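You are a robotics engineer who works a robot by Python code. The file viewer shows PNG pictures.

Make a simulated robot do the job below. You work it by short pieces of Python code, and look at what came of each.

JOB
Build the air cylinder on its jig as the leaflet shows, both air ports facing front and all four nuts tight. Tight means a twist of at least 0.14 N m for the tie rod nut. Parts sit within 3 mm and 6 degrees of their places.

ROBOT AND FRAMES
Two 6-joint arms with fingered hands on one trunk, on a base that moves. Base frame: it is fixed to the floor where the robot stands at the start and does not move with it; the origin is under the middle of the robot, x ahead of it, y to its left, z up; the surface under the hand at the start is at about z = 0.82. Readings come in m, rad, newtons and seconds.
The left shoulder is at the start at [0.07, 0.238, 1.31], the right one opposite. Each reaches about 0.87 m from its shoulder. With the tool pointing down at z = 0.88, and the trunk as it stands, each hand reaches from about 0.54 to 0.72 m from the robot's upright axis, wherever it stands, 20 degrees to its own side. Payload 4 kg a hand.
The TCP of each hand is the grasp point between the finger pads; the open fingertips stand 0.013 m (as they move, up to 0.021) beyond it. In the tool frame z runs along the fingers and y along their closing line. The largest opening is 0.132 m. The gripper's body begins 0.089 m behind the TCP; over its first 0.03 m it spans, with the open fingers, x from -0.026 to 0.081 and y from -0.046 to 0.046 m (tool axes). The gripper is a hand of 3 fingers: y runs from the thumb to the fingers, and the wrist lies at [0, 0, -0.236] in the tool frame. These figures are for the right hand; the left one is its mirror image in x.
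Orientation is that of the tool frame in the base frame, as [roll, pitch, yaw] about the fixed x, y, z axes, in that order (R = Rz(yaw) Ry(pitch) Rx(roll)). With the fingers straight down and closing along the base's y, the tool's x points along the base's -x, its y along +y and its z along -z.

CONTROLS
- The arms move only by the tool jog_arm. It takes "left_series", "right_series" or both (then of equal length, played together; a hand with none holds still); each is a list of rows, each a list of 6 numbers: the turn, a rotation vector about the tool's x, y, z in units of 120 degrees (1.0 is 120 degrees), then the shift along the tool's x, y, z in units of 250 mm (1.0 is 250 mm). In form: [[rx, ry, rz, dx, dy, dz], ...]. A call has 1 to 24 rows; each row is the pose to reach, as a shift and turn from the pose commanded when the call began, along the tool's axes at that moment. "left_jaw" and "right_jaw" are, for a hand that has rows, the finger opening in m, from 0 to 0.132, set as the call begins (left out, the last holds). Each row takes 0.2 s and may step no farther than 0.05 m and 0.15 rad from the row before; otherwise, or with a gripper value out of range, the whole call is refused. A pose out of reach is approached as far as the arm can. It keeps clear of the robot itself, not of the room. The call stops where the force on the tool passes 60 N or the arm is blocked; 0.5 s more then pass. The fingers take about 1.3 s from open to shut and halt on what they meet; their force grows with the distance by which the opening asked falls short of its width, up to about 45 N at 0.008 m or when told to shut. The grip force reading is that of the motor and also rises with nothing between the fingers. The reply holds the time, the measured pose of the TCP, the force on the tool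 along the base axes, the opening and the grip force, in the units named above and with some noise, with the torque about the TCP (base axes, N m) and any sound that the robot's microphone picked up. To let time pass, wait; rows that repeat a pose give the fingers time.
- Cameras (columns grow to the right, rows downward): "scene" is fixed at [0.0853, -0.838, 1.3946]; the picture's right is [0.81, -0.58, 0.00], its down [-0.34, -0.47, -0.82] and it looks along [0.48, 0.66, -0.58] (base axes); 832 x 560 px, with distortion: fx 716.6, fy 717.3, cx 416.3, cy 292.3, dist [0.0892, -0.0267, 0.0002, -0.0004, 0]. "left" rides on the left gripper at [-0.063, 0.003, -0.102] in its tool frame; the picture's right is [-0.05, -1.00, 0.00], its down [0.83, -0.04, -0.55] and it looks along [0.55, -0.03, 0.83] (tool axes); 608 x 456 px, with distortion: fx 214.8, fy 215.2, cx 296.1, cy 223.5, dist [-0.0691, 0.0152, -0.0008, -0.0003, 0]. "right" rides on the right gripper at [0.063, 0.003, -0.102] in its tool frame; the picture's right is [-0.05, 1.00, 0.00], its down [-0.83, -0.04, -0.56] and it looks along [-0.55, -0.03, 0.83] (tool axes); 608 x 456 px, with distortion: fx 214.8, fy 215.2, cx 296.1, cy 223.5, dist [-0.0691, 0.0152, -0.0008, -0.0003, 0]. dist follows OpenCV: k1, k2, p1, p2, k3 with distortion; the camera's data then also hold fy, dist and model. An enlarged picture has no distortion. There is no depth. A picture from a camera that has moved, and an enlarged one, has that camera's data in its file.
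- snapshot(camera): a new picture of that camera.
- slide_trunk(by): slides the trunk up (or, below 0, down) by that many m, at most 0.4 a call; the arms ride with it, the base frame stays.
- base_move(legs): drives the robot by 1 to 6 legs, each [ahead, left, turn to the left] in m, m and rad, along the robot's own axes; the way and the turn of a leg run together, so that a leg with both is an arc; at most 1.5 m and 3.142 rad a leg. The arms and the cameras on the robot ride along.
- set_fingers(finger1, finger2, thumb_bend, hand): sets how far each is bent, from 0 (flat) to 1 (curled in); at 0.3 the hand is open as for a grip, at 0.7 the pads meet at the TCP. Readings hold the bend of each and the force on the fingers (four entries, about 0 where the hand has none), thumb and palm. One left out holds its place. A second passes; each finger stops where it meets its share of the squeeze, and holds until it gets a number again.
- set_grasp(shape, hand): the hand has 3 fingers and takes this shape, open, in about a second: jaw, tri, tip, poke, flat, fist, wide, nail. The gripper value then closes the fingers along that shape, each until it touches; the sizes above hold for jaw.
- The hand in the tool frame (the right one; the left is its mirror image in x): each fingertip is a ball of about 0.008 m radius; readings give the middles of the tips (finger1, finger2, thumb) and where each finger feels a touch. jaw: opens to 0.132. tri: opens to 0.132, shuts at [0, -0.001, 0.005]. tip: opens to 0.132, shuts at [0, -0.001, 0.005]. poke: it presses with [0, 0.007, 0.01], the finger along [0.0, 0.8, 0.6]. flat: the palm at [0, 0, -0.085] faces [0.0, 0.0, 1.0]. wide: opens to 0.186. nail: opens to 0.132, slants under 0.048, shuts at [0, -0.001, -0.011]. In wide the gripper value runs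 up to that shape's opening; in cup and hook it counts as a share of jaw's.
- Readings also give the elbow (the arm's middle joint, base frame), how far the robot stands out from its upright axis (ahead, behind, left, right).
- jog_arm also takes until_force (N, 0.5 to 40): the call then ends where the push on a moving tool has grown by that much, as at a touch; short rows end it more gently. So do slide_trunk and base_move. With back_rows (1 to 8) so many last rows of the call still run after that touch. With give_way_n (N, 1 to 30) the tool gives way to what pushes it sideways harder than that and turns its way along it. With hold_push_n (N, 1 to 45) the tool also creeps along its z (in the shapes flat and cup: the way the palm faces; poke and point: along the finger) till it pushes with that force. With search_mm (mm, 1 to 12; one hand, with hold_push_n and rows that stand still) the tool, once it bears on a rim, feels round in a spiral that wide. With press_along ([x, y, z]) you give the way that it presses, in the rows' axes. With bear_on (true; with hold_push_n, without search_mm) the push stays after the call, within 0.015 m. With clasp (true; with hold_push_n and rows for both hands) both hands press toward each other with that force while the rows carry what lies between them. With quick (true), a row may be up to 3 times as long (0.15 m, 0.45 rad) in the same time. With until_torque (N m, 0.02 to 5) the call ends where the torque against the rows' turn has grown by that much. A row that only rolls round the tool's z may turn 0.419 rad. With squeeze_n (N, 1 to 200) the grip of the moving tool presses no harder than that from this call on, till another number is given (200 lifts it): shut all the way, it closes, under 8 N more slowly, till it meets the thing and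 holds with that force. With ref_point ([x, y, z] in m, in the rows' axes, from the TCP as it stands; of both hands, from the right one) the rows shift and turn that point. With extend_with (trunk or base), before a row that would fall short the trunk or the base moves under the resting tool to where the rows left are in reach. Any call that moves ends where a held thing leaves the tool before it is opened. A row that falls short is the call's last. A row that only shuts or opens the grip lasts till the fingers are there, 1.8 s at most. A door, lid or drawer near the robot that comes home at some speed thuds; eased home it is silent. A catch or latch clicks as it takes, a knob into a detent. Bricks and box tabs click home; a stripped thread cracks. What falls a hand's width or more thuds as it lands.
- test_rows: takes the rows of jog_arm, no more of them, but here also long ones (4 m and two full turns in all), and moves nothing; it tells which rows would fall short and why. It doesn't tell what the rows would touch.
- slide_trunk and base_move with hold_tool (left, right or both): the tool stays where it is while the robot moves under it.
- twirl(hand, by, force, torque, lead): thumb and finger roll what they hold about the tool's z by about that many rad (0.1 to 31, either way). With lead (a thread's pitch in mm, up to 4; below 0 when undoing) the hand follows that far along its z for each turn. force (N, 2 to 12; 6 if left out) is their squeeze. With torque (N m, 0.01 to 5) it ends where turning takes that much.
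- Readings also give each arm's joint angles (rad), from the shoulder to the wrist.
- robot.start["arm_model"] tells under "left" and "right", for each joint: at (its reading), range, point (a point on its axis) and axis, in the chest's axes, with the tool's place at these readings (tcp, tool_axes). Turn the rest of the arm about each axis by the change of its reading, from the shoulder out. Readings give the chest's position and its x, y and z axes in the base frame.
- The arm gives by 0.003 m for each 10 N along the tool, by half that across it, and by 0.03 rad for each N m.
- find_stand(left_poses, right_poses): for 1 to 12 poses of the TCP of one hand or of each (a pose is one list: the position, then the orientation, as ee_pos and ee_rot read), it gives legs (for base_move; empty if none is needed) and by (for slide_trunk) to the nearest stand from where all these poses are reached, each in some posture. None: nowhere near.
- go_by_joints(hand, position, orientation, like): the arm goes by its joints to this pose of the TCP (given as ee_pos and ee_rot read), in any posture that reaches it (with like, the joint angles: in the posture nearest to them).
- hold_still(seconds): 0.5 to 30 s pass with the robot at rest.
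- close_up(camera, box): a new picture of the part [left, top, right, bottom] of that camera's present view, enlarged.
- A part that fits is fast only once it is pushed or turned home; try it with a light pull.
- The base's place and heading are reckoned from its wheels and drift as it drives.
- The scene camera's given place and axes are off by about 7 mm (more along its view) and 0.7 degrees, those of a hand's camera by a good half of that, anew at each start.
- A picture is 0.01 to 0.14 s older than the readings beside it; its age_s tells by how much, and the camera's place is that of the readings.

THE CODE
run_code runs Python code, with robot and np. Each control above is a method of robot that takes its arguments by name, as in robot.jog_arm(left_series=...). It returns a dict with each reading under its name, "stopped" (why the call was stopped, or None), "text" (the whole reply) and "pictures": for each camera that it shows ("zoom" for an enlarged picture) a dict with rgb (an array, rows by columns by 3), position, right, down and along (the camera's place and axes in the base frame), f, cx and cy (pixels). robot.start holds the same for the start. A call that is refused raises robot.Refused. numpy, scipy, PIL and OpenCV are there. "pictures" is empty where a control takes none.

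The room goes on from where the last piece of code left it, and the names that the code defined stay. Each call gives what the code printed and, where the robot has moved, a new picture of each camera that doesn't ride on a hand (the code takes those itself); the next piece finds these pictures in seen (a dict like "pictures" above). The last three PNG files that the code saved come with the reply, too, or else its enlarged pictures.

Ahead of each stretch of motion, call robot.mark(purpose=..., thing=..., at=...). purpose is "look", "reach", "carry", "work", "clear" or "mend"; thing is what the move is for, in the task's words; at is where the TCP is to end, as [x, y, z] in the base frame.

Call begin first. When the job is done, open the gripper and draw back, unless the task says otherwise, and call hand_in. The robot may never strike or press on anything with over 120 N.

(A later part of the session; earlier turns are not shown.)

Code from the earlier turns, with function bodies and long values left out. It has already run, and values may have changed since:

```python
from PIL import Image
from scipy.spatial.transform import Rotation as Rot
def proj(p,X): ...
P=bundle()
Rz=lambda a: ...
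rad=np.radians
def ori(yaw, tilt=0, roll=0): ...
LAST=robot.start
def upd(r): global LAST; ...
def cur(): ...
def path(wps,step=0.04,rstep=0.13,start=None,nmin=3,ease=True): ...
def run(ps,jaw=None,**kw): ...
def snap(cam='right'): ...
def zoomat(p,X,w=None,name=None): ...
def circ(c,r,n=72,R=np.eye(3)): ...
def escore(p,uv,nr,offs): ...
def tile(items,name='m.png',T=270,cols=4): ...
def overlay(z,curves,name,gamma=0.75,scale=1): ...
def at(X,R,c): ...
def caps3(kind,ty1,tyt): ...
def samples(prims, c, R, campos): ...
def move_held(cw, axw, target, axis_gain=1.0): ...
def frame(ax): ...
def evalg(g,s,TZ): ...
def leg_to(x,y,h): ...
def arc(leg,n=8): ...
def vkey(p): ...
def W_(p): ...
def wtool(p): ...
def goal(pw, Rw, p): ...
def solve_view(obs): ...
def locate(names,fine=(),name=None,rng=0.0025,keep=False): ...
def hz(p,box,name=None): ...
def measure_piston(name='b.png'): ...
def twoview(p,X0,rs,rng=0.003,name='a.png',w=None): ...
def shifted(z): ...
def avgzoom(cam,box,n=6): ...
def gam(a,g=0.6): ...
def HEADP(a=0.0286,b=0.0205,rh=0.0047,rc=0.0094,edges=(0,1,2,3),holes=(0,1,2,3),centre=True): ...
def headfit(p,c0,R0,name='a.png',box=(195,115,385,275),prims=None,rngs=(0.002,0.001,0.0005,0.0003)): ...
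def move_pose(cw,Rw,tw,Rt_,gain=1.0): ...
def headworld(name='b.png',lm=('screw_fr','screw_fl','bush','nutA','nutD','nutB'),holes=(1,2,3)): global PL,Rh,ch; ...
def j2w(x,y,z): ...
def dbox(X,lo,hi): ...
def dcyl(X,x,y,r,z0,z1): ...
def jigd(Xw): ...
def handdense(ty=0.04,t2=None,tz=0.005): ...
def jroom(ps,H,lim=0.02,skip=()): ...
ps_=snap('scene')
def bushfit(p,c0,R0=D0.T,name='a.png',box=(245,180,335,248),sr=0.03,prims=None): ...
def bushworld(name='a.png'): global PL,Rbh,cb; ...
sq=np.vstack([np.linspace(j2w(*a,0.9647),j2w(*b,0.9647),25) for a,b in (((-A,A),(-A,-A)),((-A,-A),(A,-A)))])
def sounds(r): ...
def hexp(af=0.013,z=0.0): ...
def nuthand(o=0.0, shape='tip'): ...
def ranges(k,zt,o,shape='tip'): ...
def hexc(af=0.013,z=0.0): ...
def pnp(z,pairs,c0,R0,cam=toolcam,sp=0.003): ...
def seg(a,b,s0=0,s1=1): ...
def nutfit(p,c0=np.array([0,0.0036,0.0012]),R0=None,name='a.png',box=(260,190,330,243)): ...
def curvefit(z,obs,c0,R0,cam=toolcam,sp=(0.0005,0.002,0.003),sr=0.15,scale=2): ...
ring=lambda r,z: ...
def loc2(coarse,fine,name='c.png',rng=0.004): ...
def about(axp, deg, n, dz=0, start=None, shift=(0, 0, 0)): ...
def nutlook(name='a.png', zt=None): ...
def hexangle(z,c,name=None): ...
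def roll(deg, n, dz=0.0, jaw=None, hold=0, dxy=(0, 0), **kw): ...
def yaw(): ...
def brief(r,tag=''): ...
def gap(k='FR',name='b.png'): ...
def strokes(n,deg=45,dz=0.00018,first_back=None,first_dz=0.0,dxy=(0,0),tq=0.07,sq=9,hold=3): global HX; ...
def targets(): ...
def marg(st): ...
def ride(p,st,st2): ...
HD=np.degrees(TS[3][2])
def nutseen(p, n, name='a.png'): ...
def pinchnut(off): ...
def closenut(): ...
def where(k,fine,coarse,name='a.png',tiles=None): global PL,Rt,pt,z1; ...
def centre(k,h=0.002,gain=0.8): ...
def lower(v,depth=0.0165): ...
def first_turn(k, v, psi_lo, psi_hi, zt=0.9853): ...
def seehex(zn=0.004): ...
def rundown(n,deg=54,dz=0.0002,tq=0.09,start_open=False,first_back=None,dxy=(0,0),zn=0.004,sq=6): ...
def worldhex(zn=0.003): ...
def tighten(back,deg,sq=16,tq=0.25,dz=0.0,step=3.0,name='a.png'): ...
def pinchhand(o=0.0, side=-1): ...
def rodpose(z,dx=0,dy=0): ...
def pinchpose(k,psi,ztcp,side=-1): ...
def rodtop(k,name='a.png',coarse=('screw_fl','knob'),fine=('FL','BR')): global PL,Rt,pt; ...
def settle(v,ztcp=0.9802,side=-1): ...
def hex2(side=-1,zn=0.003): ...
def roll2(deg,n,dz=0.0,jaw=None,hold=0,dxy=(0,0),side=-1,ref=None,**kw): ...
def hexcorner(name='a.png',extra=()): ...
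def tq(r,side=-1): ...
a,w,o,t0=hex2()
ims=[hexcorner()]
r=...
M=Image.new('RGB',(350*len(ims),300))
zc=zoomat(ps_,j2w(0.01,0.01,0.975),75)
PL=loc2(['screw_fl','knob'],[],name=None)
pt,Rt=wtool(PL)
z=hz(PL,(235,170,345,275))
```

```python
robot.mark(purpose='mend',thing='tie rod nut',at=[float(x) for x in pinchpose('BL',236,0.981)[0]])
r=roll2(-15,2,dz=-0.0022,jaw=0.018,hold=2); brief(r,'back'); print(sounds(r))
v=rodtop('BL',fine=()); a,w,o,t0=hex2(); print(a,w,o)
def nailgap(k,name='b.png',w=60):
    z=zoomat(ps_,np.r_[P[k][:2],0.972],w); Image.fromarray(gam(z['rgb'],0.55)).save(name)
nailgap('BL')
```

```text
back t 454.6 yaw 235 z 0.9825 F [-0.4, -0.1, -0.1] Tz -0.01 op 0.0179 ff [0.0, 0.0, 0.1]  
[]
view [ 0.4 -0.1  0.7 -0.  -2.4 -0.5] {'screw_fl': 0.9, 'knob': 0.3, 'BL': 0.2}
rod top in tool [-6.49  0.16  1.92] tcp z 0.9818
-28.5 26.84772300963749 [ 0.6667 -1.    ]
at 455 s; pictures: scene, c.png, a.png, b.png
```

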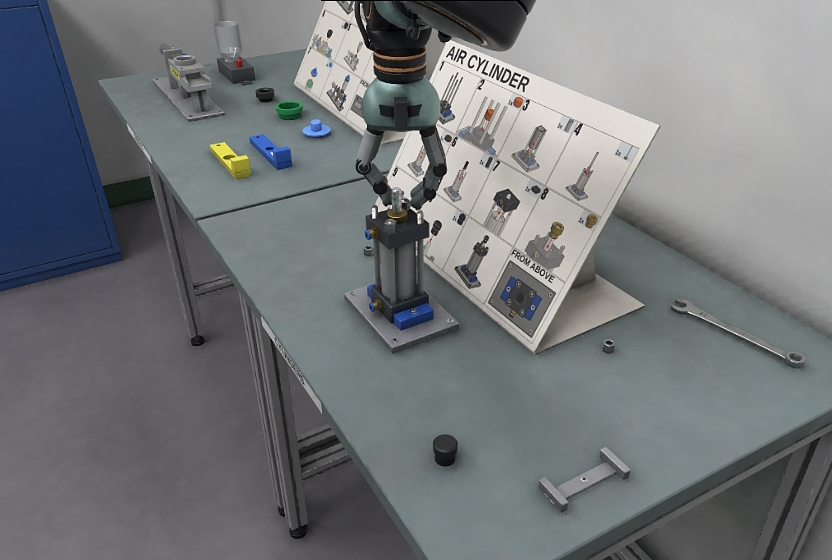

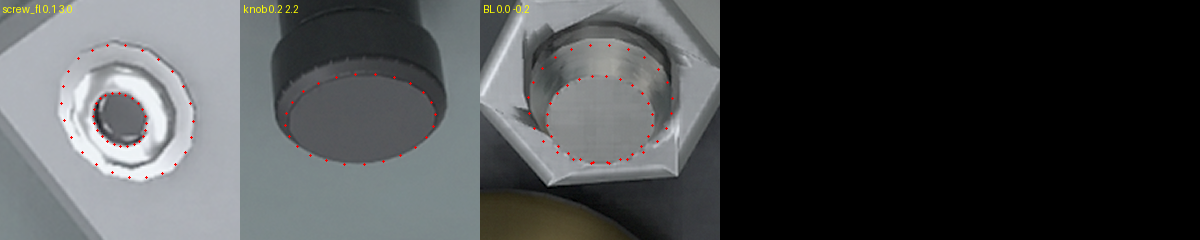

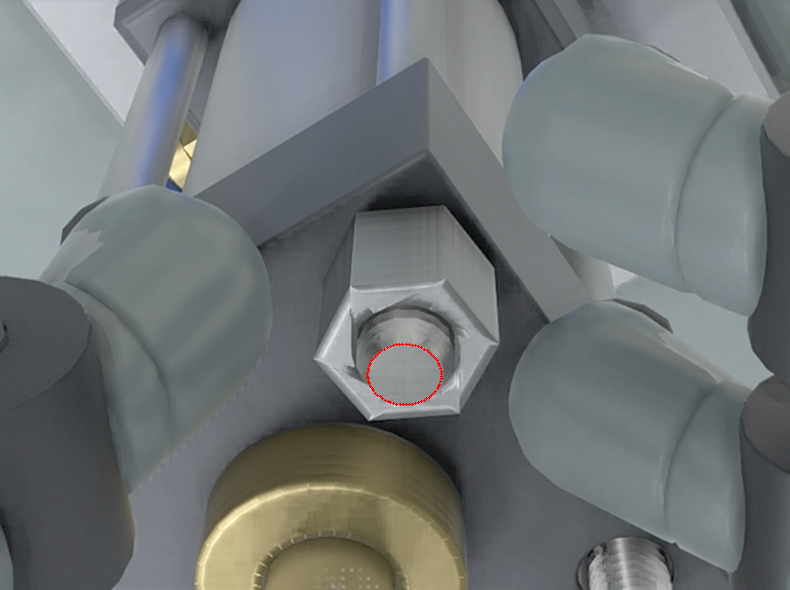

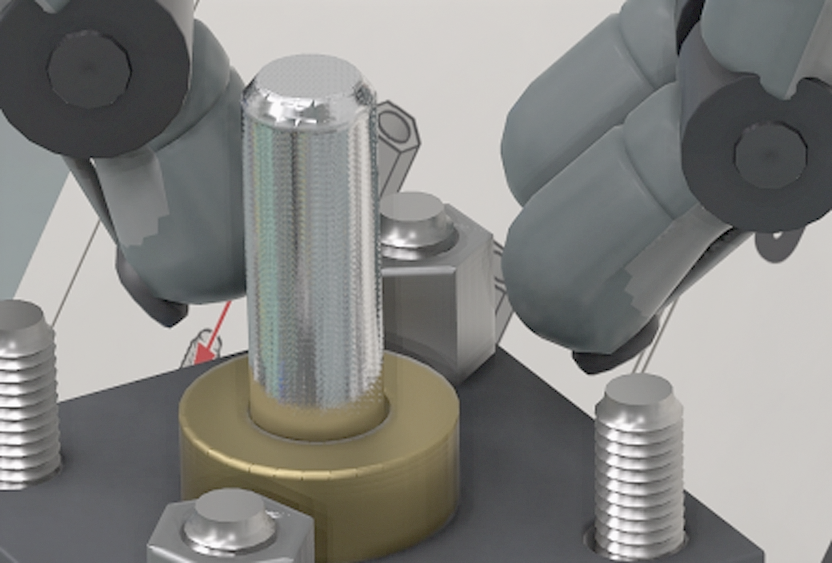

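```python
def pinch2(dz=0.0,dxy=(0,0),sq=12,side=-1):
    rows=[[0,0,0,dxy[0]/.25,dxy[1]/.25,dz/.25]]*5
    r=upd(robot.jog_arm(right_series=[[float(x) for x in a] for a in rows],right_jaw=0.002,squeeze_n=sq)); brief(r,'pinch'); print('   ',sounds(r),r['right_fingertips'])
    ff=r['right_finger forces']; f=ff[1] if side<0 else ff[0]; t=r['right_touch'][1 if side<0 else 0] if 'right_touch' in r else None
    return f>0.4*sq and ff[4]>0.5*sq and np.linalg.norm(r['right_force'])<5
ok=pinch2(dz=0.0008,dxy=(-0.0003,0)); print(ok,LAST.get('right_touch'))
ims=[hexcorner()]
if ok:
    r=roll2(22,5,hold=3,squeeze_n=22,until_torque=0.2); brief(r,'turn'); print('   ',sounds(r),r['right_fingertips'],'tq %.3f'%tq(r),r['stopped']); ims.append(hexcorner())
def strip(ims,name='a.png'):
    M=Image.new('RGB',(400*len(ims),330))
    for i,z in enumerate(ims): M.paste(Image.fromarray(gam(z['rgb'],0.6)).crop((200,100,600,430)),(400*i,0))
    M.save(name)
strip(ims)
```

```text
pinch t 456.1 yaw 235 z 0.9811 F [-1.6, 3.0, -0.8] Tz -0.02 op 0.0016 ff [0.0, 7.3, 10.8]  
    ['right_touch: [-, [-0.0092, 0.0085, 0.0056], [-0.0023, -0.0027, 0.0045]]'] [[0.0121, 0.0012, 0.002], [-0.0123, 0.0128, 0.006], [-0.0002, -0.008, 0.0044]]
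True [None, [-0.0092, 0.0085, 0.0056], [-0.0023, -0.0027, 0.0045]]
turn t 458.1 yaw 214 z 0.9810 F [-1.5, 4.8, 1.0] Tz 0.07 op 0.0017 ff [0.0, 12.8, 20.5]  
    ['right_touch: [-, [-0.0097, 0.0081, 0.0053], [-0.0009, -0.003, 0.0042]]'] [[0.0123, -0.0022, 0.0007], [-0.0123, 0.0128, 0.006], [-0.0002, -0.0074, 0.0038]] tq 0.099 None
at 458 s; pictures: scene, a.png
```

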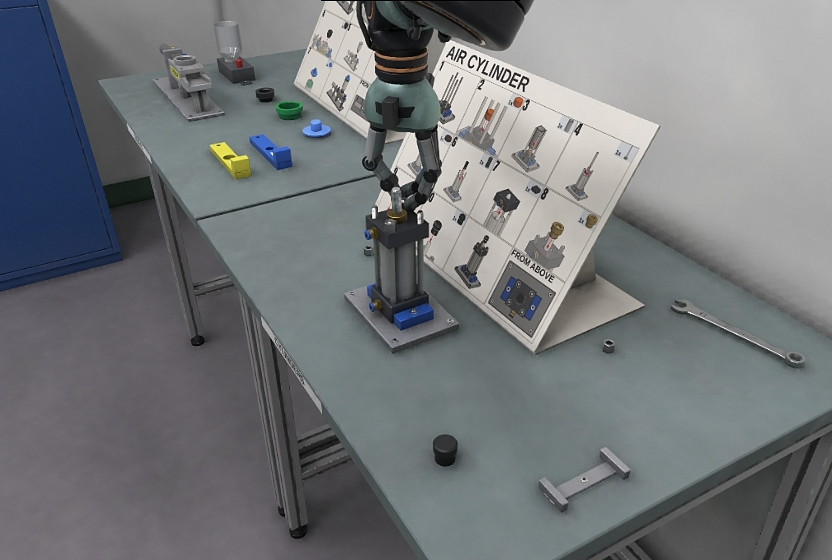

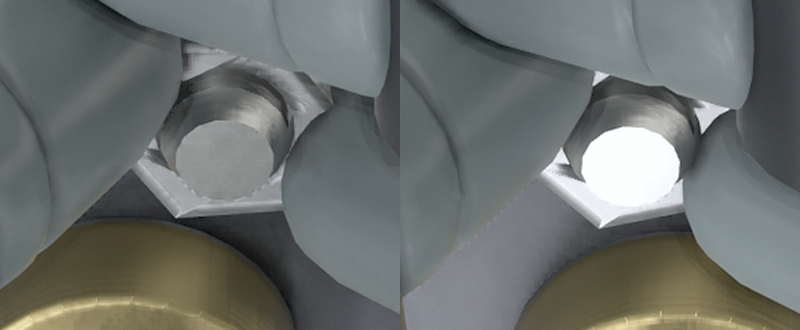

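```python
robot.mark(purpose='work',thing='tie rod nut',at=[float(x) for x in cur()[0]])
r=roll2(-57,3,jaw=0.017,hold=1); brief(r,'back'); print(sounds(r))
v=rodtop('BL',fine=()); a,w,o,t0=hex2(); print('a',a,'w',w,'b',(a+26+30)%60-30,o)
```

```text
Traceback (most recent call last):
  File "code203", line 2, in <module>
    r=roll2(-57,3,jaw=0.017,hold=1); brief(r,'back'); print(sounds(r))
  File "code197", line 6, in roll2
    return upd(robot.jog_arm(**a))
               ~~~~~~~~~~~~~^^^^^
Refused: row 2 steps farther than a row can; nothing moved
at 458 s; pictures: scene
```

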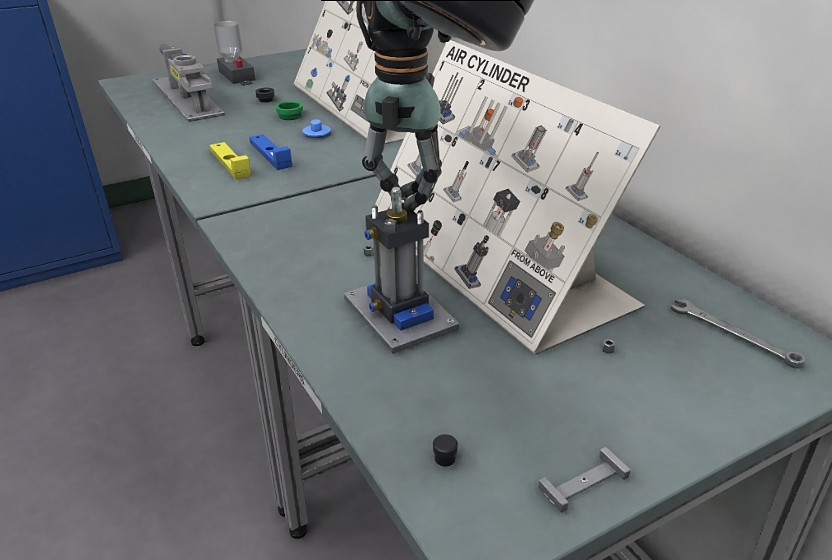

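```python
r=roll2(-57,4,jaw=0.017,hold=1); brief(r,'back'); print(sounds(r))
v=rodtop('BL',fine=()); a,w,o,t0=hex2(); print('a',a,'w',w,'b',(a+26+30)%60-30,o)
```

```text
back t 461.6 yaw 271 z 0.9809 F [-0.5, 0.0, 0.8] Tz -0.02 op 0.0175 ff [0.0, 0.0, 0.0]  
[]
view [ 0.2 -0.2  0.6  0.4 -1.1 -1.1] {'screw_fl': 0.9, 'knob': 0.5, 'BL': 0.0}
rod top in tool [-6.43  0.53  0.06] tcp z 0.9800
a -19.5 w 11.256514748722395 b 6.5 [1.     0.1667]
at 462 s; pictures: scene, c.png, a.png
```

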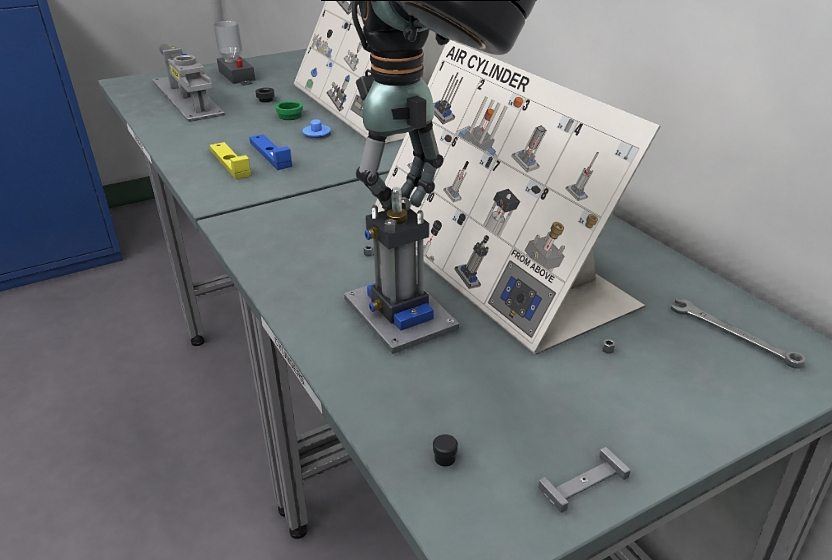

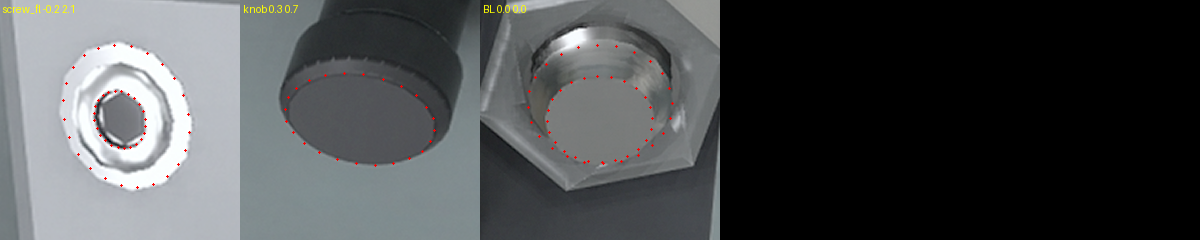

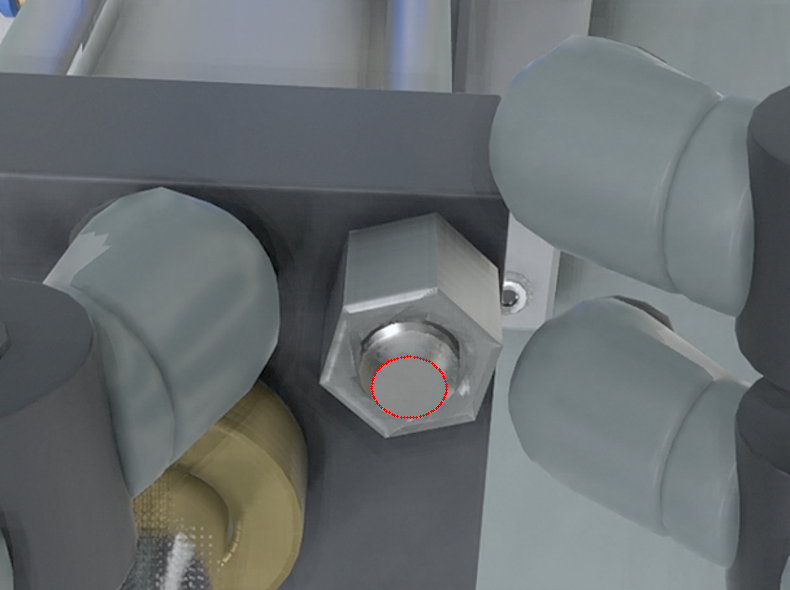

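```python
ok=pinch2(dz=-0.0005,dxy=(-0.0002,0.0004)); ims=[hexcorner()]
if ok:
    r=roll2(18,3,hold=2,squeeze_n=22,until_torque=0.18); brief(r,'turn'); print('   ',sounds(r),r['right_fingertips'],'tq %.3f'%tq(r),r['stopped']); ims.append(hexcorner())
strip(ims)
```

```text
pinch t 463.5 yaw 271 z 0.9809 F [-3.2, 0.0, 0.5] Tz 0.03 op 0.0052 ff [0.0, 5.6, 8.9]  
    ['right_touch: [-, [-0.0103, 0.0068, 0.0046], [-0.0018, -0.0048, 0.0038]]'] [[0.0116, 0.0004, 0.0027], [-0.0122, 0.012, 0.0053], [0.0001, -0.0106, 0.0037]]
turn t 465.0 yaw 253 z 0.9854 F [1.1, 2.3, 6.9] Tz 0.06 op 0.0032 ff [0.0, 14.1, 17.2]  
    ['right_touch: [-, [-0.0108, 0.0064, 0.01], [-0.0011, -0.0064, 0.0081]]'] [[0.0118, -0.0017, 0.0007], [-0.0123, 0.0088, 0.0036], [0.0001, -0.0068, 0.0022]] tq 0.057 None
at 465 s; pictures: scene, a.png
```

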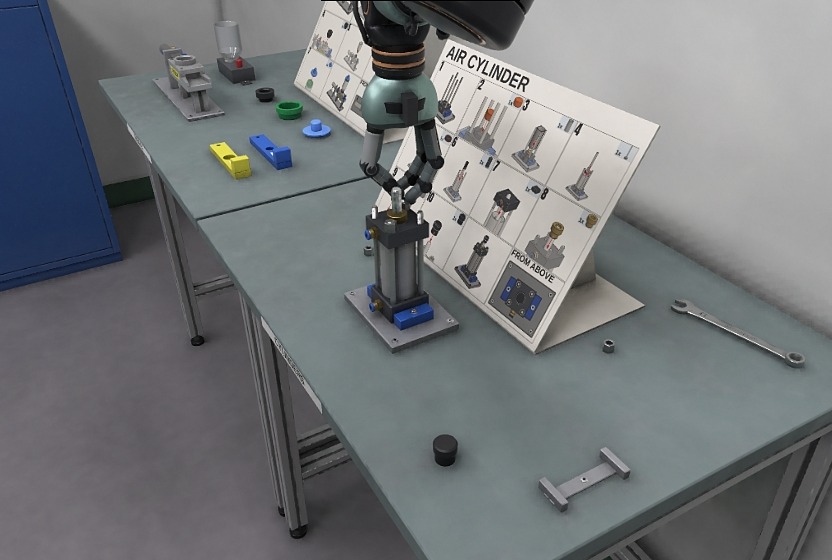

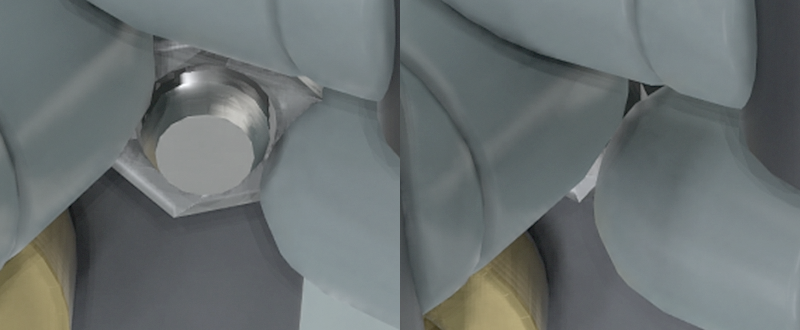

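```python
r=roll2(-16,2,jaw=0.018,hold=2,dxy=(0,0.0018),dz=0.0003); brief(r,'back'); print(sounds(r))
v=rodtop('BL',fine=()); a,w,o,t0=hex2(); print('a',a,'w',w,'b',(a+26+30)%60-30,o); nailgap('BL')
```

```text
back t 467.3 yaw 268 z 0.9819 F [-0.3, -0.7, 0.6] Tz -0.01 op 0.0175 ff [0.0, 0.1, 0.1]  
[]
view [ 0.4 -0.1  0.6  0.6 -1.  -1.3] {'screw_fl': 1.0, 'knob': 0.4, 'BL': 0.1}
rod top in tool [-6.1  -3.07  1.6 ] tcp z 0.9815
a -19.5 w 8.96468356819912 b 6.5 [-2.1667 -1.    ]
at 467 s; pictures: scene, c.png, a.png, b.png
```

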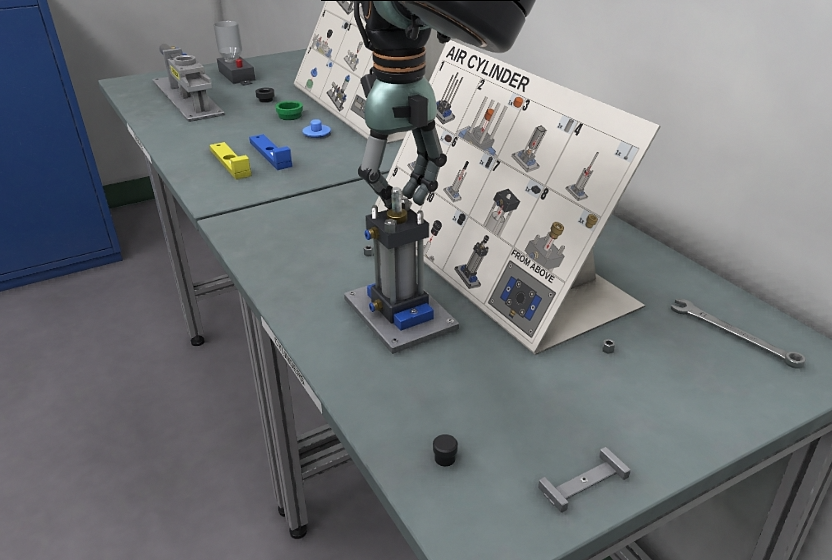

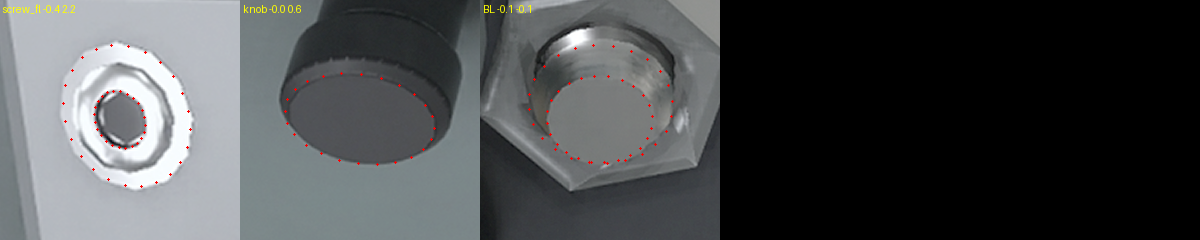

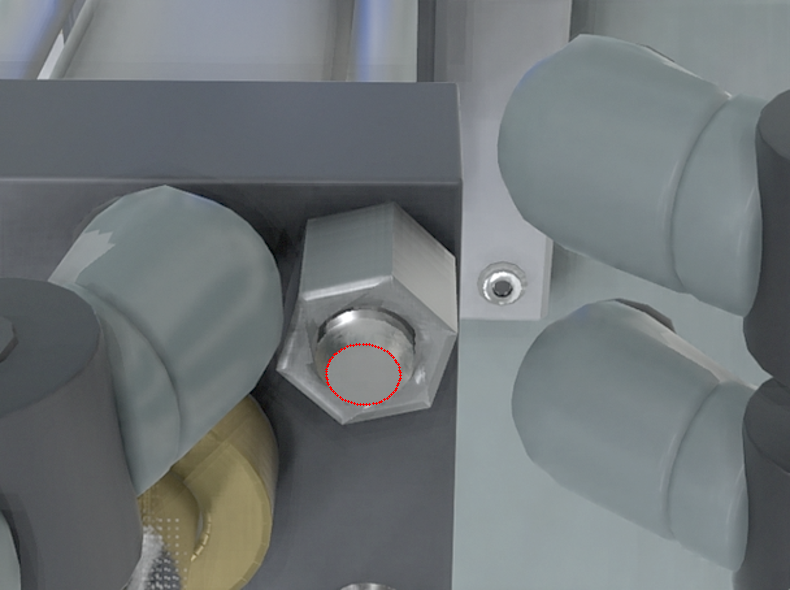

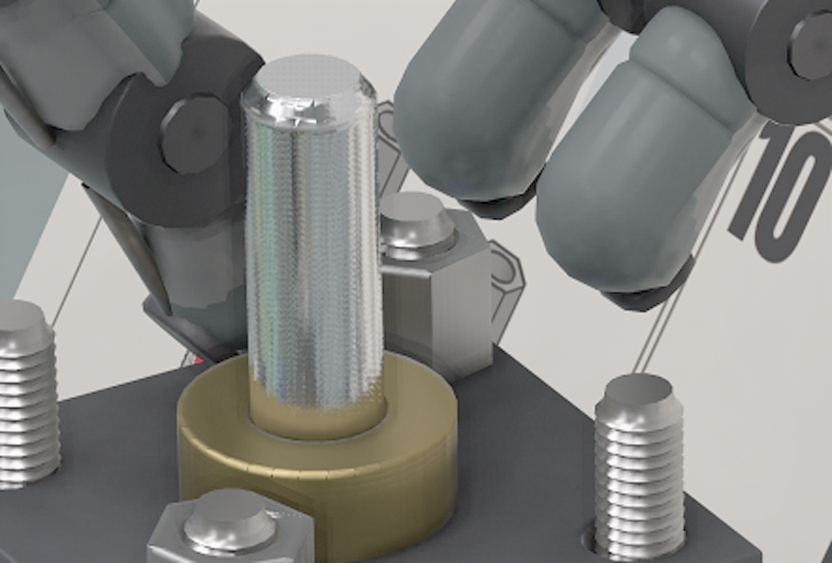

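```python
r=roll2(0,3,dz=0.003,dxy=(0,-0.0007),until_force=1.5); brief(r,'down'); print(sounds(r))
ok=pinch2(dz=0.0006); ims=[hexcorner()]
PL=loc2(['screw_fl','knob'],[],name=None); pt,Rt=wtool(PL); print(np.round(Rt.T@(P['BL']-pt)*1e3,1),pt[2],'tips z',[round(pt[2]-t[2],4) for t in LAST['right_fingertips']])
strip(ims); nailgap('BL')
```

```text
down t 468.6 yaw 268 z 0.9799 F [-0.2, 0.9, -0.3] Tz -0.01 op 0.0182 ff [0.0, 0.0, 0.4]  stopped in row 3 (right hand): the force on the tool changed by as much as was asked; the 
['right_touch: [-, -, [-0.0032, -0.0195, 0.0138]]']
pinch t 470.6 yaw 268 z 0.9797 F [-3.0, 1.6, -0.3] Tz 0.02 op 0.0044 ff [0.0, 6.7, 10.2]  
    ['right_touch: [-, [-0.0097, 0.0045, 0.0053], [-0.0023, -0.0059, 0.0037]]'] [[0.0116, -0.0007, 0.0027], [-0.0119, 0.0107, 0.0053], [0.0001, -0.0116, 0.004]]
view [ 0.2  0.1  0.6  0.8 -1.6 -1.8] {'screw_fl': 1.0, 'knob': 0.5}
[-5.8 -0.2 -0.7] 0.9792044354093716 tips z [np.float64(0.9765), np.float64(0.9739), np.float64(0.9752)]
at 471 s; pictures: scene, a.png, b.png
```

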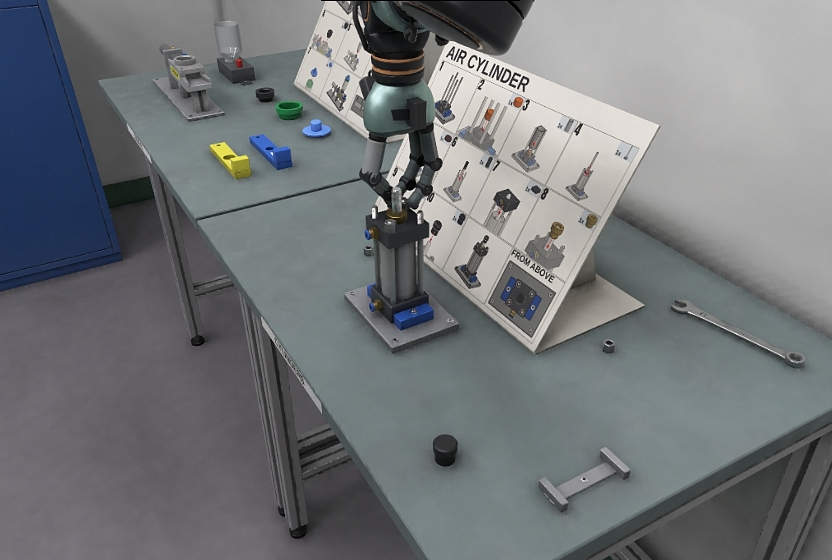

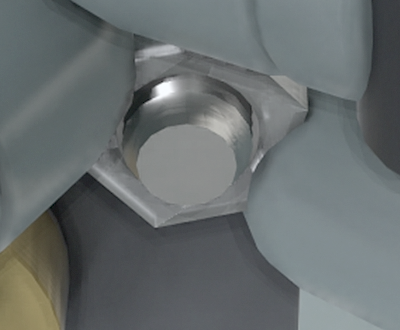

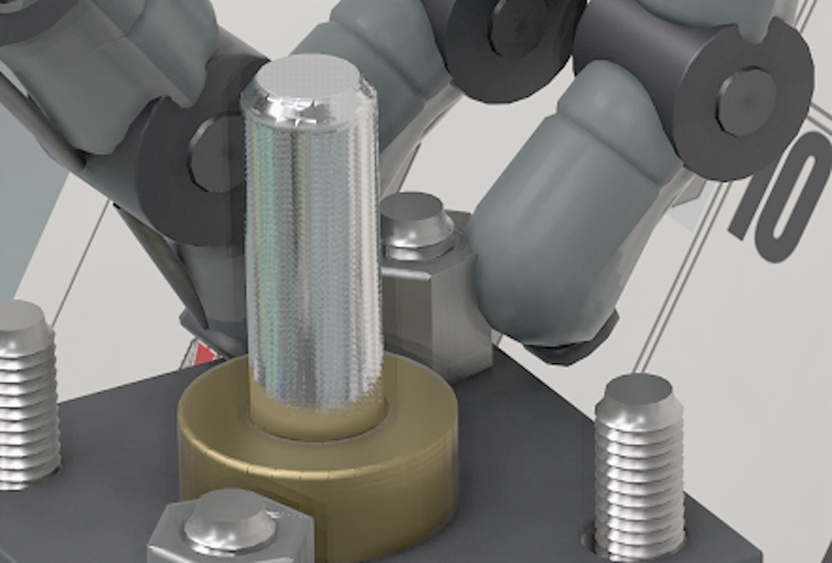

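```python
def firm(deg,n,sq=22,tqs=0.18,dz=0.0008,ref=(-0.0061,-0.0015,0.005),hold=2):
    rows=[[0,0,0,0,0,dz/.25]]*hold+[[0,0,deg/120*(i+1)/n,0,0,dz/.25] for i in range(n)]
    r=upd(robot.jog_arm(right_series=[[float(x) for x in a] for a in rows],ref_point=[float(x) for x in ref],squeeze_n=sq,until_torque=tqs))
    brief(r,'turn'); print('   ',sounds(r),r['right_fingertips'],'tq %.3f'%tq(r),r['stopped']); return r
r=firm(18,3); ims.append(hexcorner()); strip(ims); nailgap('BL')
```

```text
turn t 472.0 yaw 251 z 0.9789 F [-2.8, 2.2, 2.2] Tz 0.14 op 0.0037 ff [0.1, 14.4, 18.9]  
    ['right_touch: [-, [-0.0134, 0.009, 0.0106], [-0.0013, -0.0063, 0.0034]]'] [[0.0122, -0.0037, -0.0001], [-0.0127, 0.0123, 0.0055], [0.0003, -0.0108, 0.0031]] tq 0.160 None
at 472 s; pictures: scene, a.png, b.png
```

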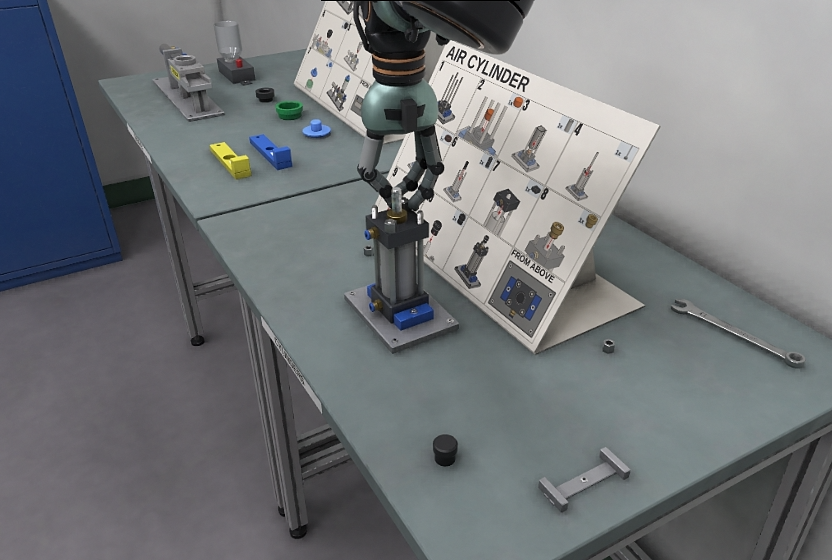

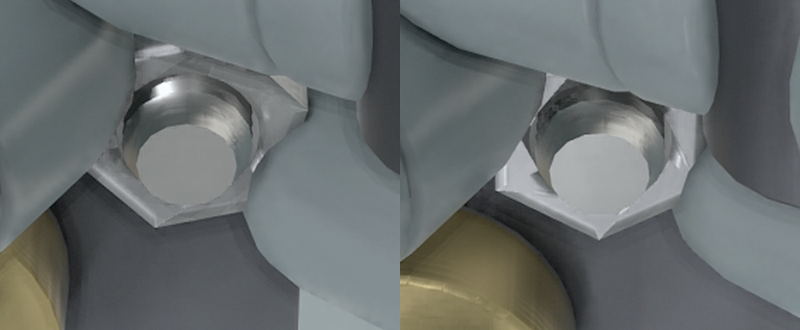

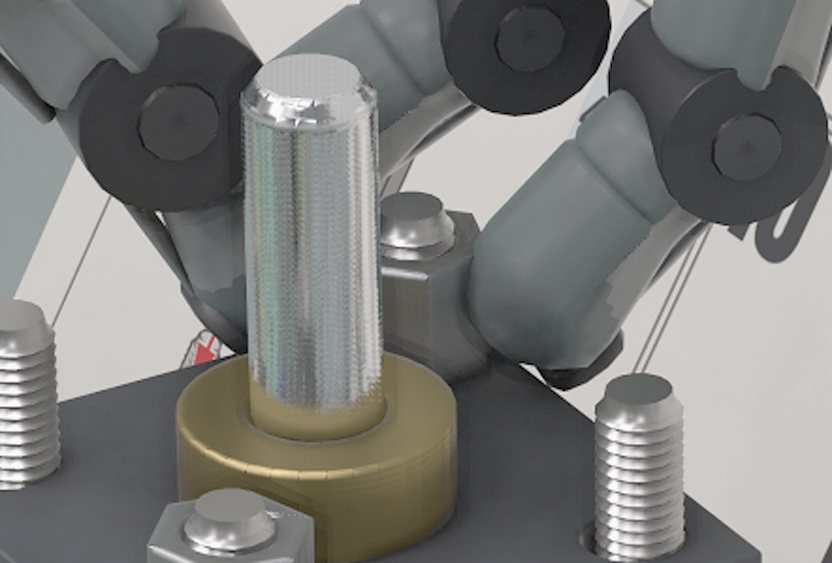

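```python
def tilted(psi,tilt=7,side=-1):
    # thumb side down by tilt degrees
    return ori(psi-HD)@Rot.from_rotvec([rad(-tilt),0,0]).as_matrix()
Rtest=tilted(0); print('thumb height change',(Rtest@np.array([0,-0.011,0]))[2])
def nutaxis():
    # where the rod's axis crosses the tips' level, in the tool frame (from the last located view)
    c=P[KK].copy(); z=(pt+Rt@np.array([-0.006,0,0.005]))[2]; return Rt.T@(np.r_[c[:2],z]-pt)
KK='BL'
```

```text
thumb height change -0.001340562777456622
at 472 s; pictures: none, as the robot has not moved
```

```python
p,R=cur(); c=p+R@np.array([-0.0061,-0.0023,0.005]); g=at(c+[0,0,0.0042],tilted(268.5),np.array([-0.006,-0.0005,0.005]))
r=run([(p,R),(p+[0,0,0.001],R)]+path([g],rstep=0.11,start=(p+[0,0,0.001],R),ease=False),jaw=0.015); brief(r,'back'); print(sounds(r))
v=rodtop('BL',fine=()); print(np.round(nutaxis()*1e3,2))
def hexw(zn=0.9774,name=None):
    # heading of the nut's flats in the world (as w above), from the located view PL
    z=hz(PL,(246,190,326,250)); pw=W_(z); c=np.r_[P[KK][:2],zn]; best=[]
    for w in np.arange(0,60,1.):
        R=Rz(rad(w+30)); X,T=samples(hexp(0.0129),c,R,pw['position']); Xw=c+X@R.T; uv=proj(pw,Xw); t=proj(pw,Xw+1e-4*T@R.T)-uv; t/=np.linalg.norm(t,axis=1,keepdims=True); nr=np.stack([t[:,1],-t[:,0]],1)
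        g=np.arange(-8,9,1.); offs=np.stack(np.meshgrid(g,g),-1).reshape(-1,2); s=escore(z,uv,nr,offs); best.append((s.max(),w,offs[s.argmax()],uv))
    s,w,o,uv=max(best,key=lambda b:b[0]); a=(w-(yaw()+HD)+30)%60-30
    if name: tile([(z,(uv+o).mean(0),uv+o,'w %.0f a %.0f'%(w,a))],name,T=420,cols=1)
    return w,a,o
print(hexw(name='c.png')); nailgap('BL')
```

```text
back t 474.3 yaw 268 z 0.9827 F [-0.6, -0.7, 0.0] Tz 0.0 op 0.0154 ff [0.0, 0.1, 0.0]  
[]
view [ 0.1  0.5  0.1  0.2 -1.  -0.4] {'screw_fl': 0.8, 'knob': 0.5, 'BL': 0.4}
rod top in tool [-5.61  0.46  2.15] tcp z 0.9820
[-5.63  0.11  5.02]
(np.float64(8.0), np.float64(-20.23321096732417), array([ 1., -4.]))
at 474 s; pictures: scene, a.png, c.png, b.png
```

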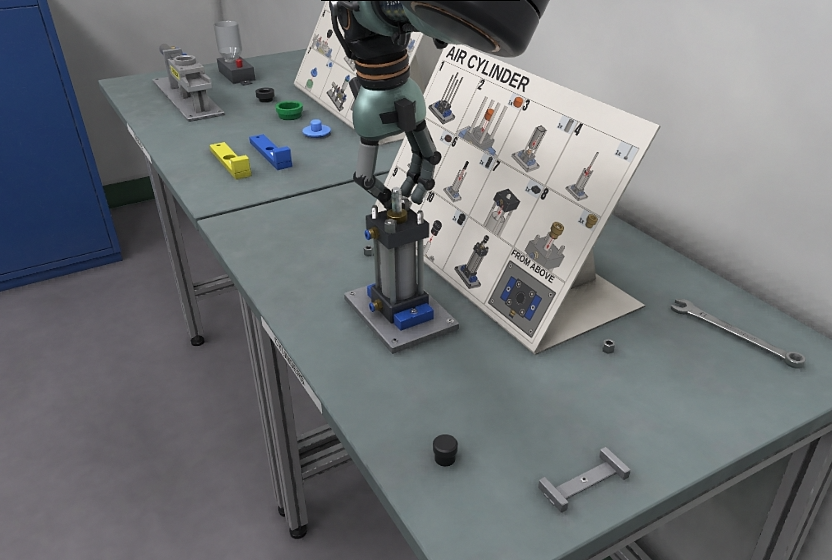

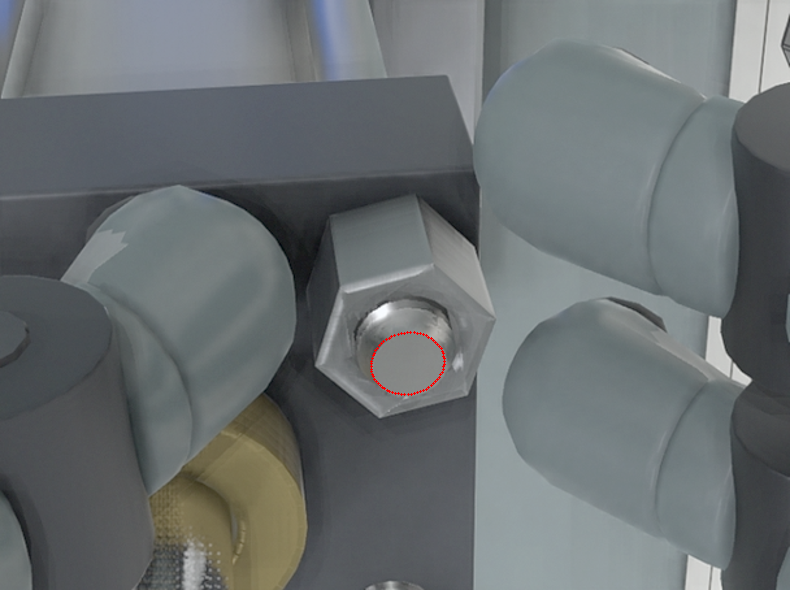

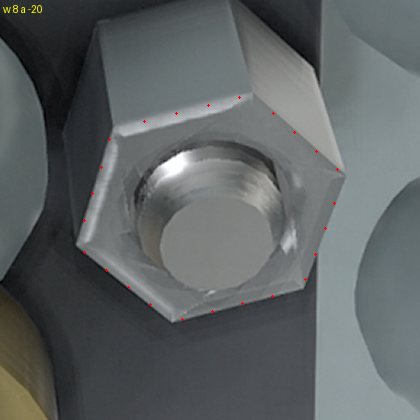

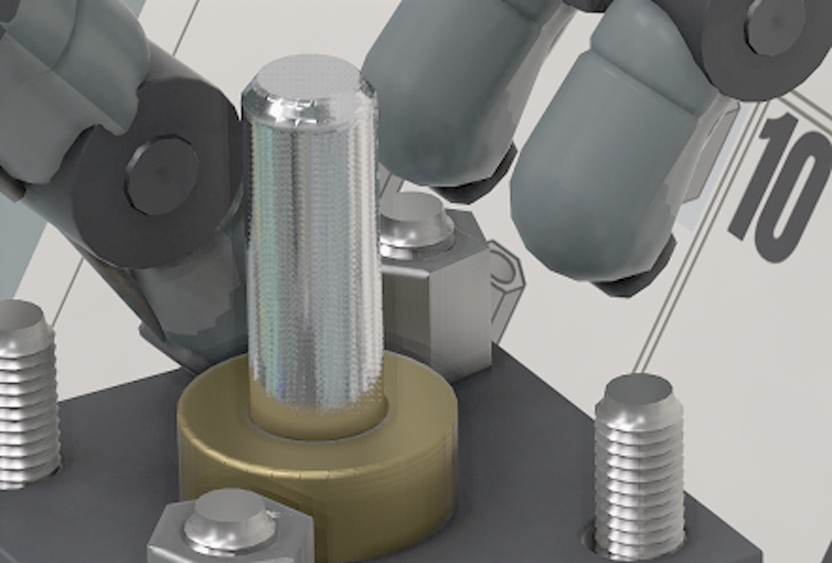

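```python
def pinch3(dz=0.003,dy=0.001,dx=0.0,sq=10):
    p,R=cur(); h=R@np.array([dx,dy,0]); h[2]=0
    r=run([(p+h*s+[0,0,-dz*s],R) for s in (0.4,0.7,1,1,1,1)],jaw=0.002,squeeze_n=sq); brief(r,'pinch'); print('   ',sounds(r),r['right_fingertips']); return r
def depth(coarse=('screw_fl','knob')):
    global PL,pt,Rt
    PL=loc2(coarse,[],name=None); pt,Rt=wtool(PL); print('axis',np.round(nutaxis()*1e3,1),'tcp %.4f'%pt[2],'tips z',[round(float((pt+Rt@t)[2]),4) for t in LAST['right_fingertips']])
r=pinch3(dx=0.0003); depth(); ims=[hexcorner()]; strip(ims); nailgap('BL')
```

```text
pinch t 475.7 yaw 268 z 0.9795 F [-2.4, -0.6, 3.8] Tz 0.05 op 0.0039 ff [0.0, 7.1, 11.1]  
    ['right_touch: [-, [-0.0101, 0.0068, 0.0048], [-0.0017, -0.0063, 0.0053]]'] [[0.0121, 0.0014, 0.0018], [-0.0121, 0.0118, 0.0066], [-0.0006, -0.0108, 0.0035]]
view [-0.  -0.3  0.3  0.  -0.4 -0.7] {'screw_fl': 0.5, 'knob': 0.4}
axis [-6.3  1.1  5.1] tcp 0.9799 tips z [0.9783, 0.9748, 0.9751]
at 476 s; pictures: scene, a.png, b.png
```

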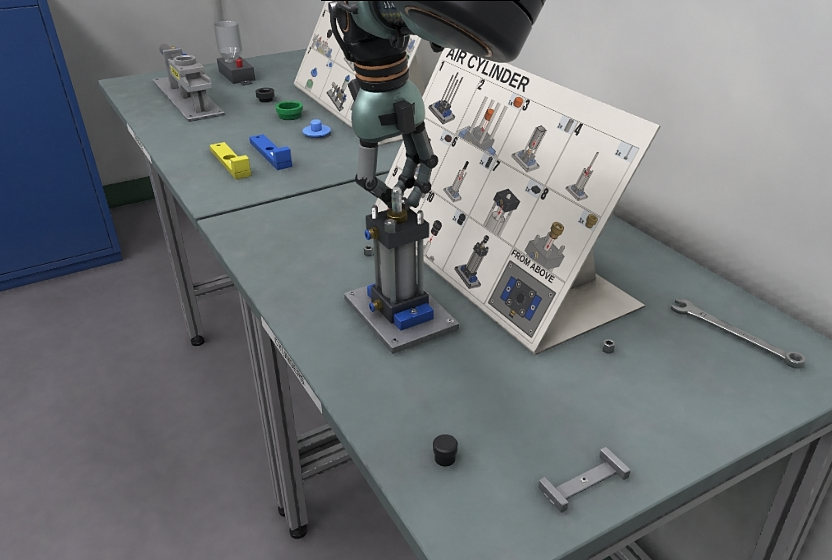

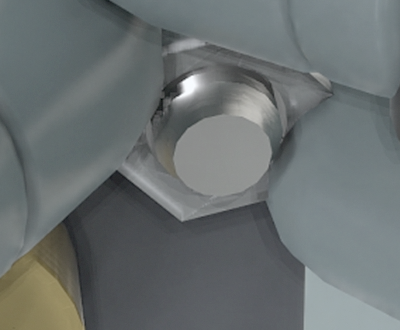

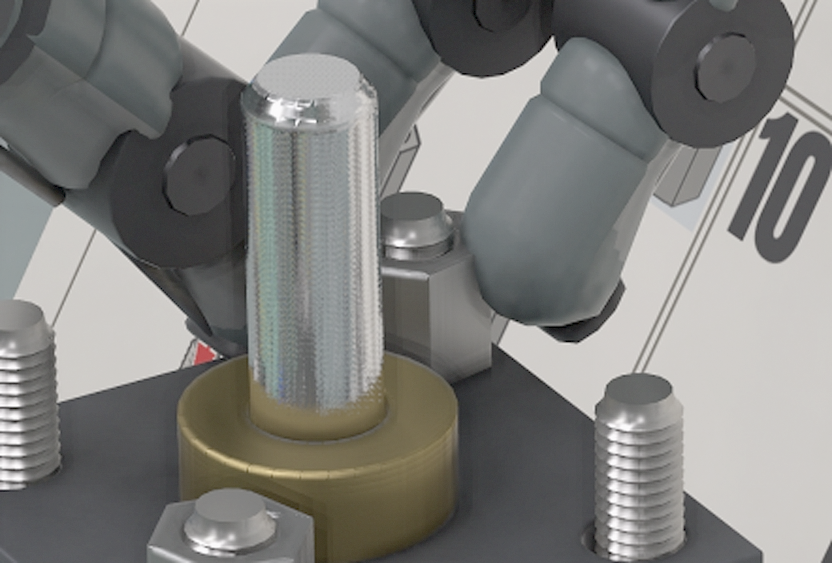

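```python
def firm(deg,n,sq=38,tqs=0.24,dz=0.0,dy=0.0022,hold=3,side=-1):
    p,R=cur(); h=R@np.array([0,dy,0]); h[2]=0; h=h+[0,0,-dz]
    c=p+R@np.array([side*0.0062,0.0006,0.005]); ps=[(p+h*(i+1)/hold,R) for i in range(hold)]
    for i in range(n):
        Q=Rz(rad(-deg*(i+1)/n)); ps.append((c+Q@(p+h-c),Q@R))
    r=run(ps,squeeze_n=sq,until_torque=tqs); brief(r,'turn'); print('   ',sounds(r),r['right_fingertips'],'grip',r['right_grasp_force'],'tq %.3f'%tq(r,side),r['stopped']); return r
r=firm(12,3); depth(); ims.append(hexcorner()); strip(ims); nailgap('BL')
```

```text
turn t 477.3 yaw 256 z 0.9797 F [-7.7, 1.9, 0.3] Tz 0.14 op 0.0025 ff [0.0, 22.3, 37.1]  
    ['right_touch: [-, [-0.0105, 0.0084, 0.0051], [0.0007, -0.0043, 0.003]]'] [[0.012, -0.0055, -0.0009], [-0.0121, 0.0118, 0.0066], [0.0001, -0.0089, 0.0031]] grip 38.2 tq 0.189 None
view [ 0.4 -0.5  0.3 -0.3 -1.  -1.8] {'screw_fl': 0.6, 'knob': 0.3}
axis [-6.4  1.9  5.2] tcp 0.9794 tips z [0.9796, 0.9742, 0.9752]
at 477 s; pictures: scene, a.png, b.png
```

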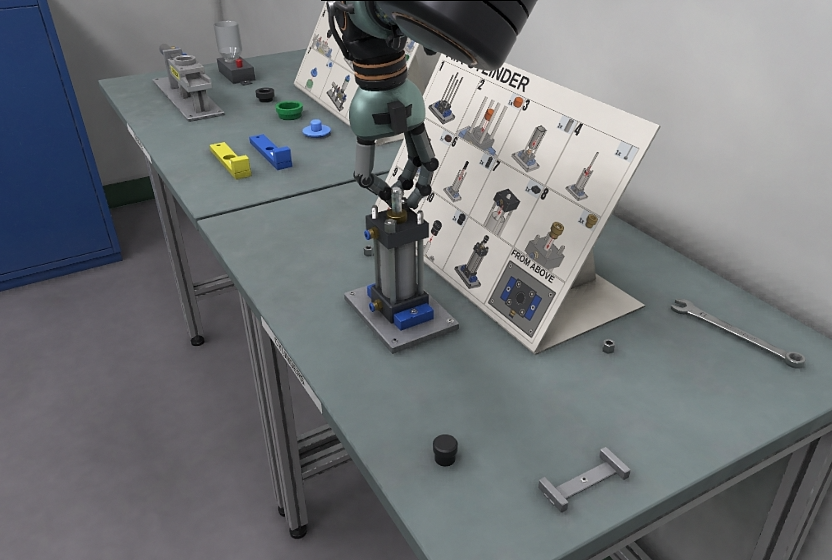

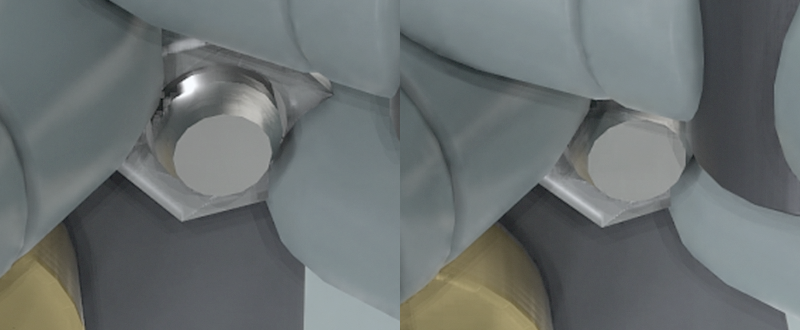

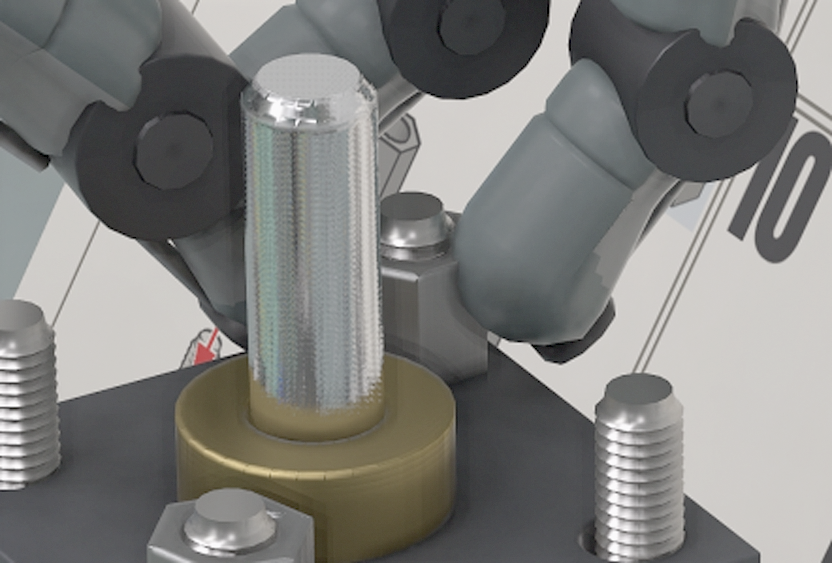

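```python
r=firm(8,2,tqs=0.12,dy=0,hold=0) if False else None
def more(deg,n,tqs=0.12,side=-1):
    p,R=cur(); c=p+R@np.array([side*0.0062,0.0012,0.005])
    r=run([(c+Rz(rad(-deg*(i+1)/n))@(p-c),Rz(rad(-deg*(i+1)/n))@R) for i in range(n)],until_torque=tqs); brief(r,'turn'); print('   ',sounds(r),r['right_fingertips'],'tq %.3f'%tq(r,side),r['stopped']); return r
r=more(8,2); ims.append(hexcorner()); strip(ims); nailgap('BL')
r=upd(robot.hold_still(seconds=0.5)); print([l for l in r['text'].split('\n') if l.startswith('right') and ('force' in l or 'torque' in l)],tq(r))
```

```text
turn t 478.2 yaw 248 z 0.9794 F [-6.7, 1.7, 0.5] Tz 0.17 op 0.0025 ff [0.0, 22.6, 36.9]  
    ['right_touch: [-, [-0.0106, 0.0073, 0.0053], [-0.0002, -0.0037, 0.0027]]'] [[0.012, -0.0055, -0.0009], [-0.0121, 0.0118, 0.0066], [0.0001, -0.0089, 0.0031]] tq 0.213 None
['right_force: [-7.1, 1.9, 1.1]', 'right_mean force: [-6.87, 1.67, 0.39]', 'right_ft_torque: [-0.05, 0.02, 0.16]', 'right_grasp_force: 37.7', 'right_finger forces: [0.0, 22.5, 0.1, 0.0, 36.7, 0.0]'] 0.20619067793567686
at 479 s; pictures: scene, a.png, b.png
```

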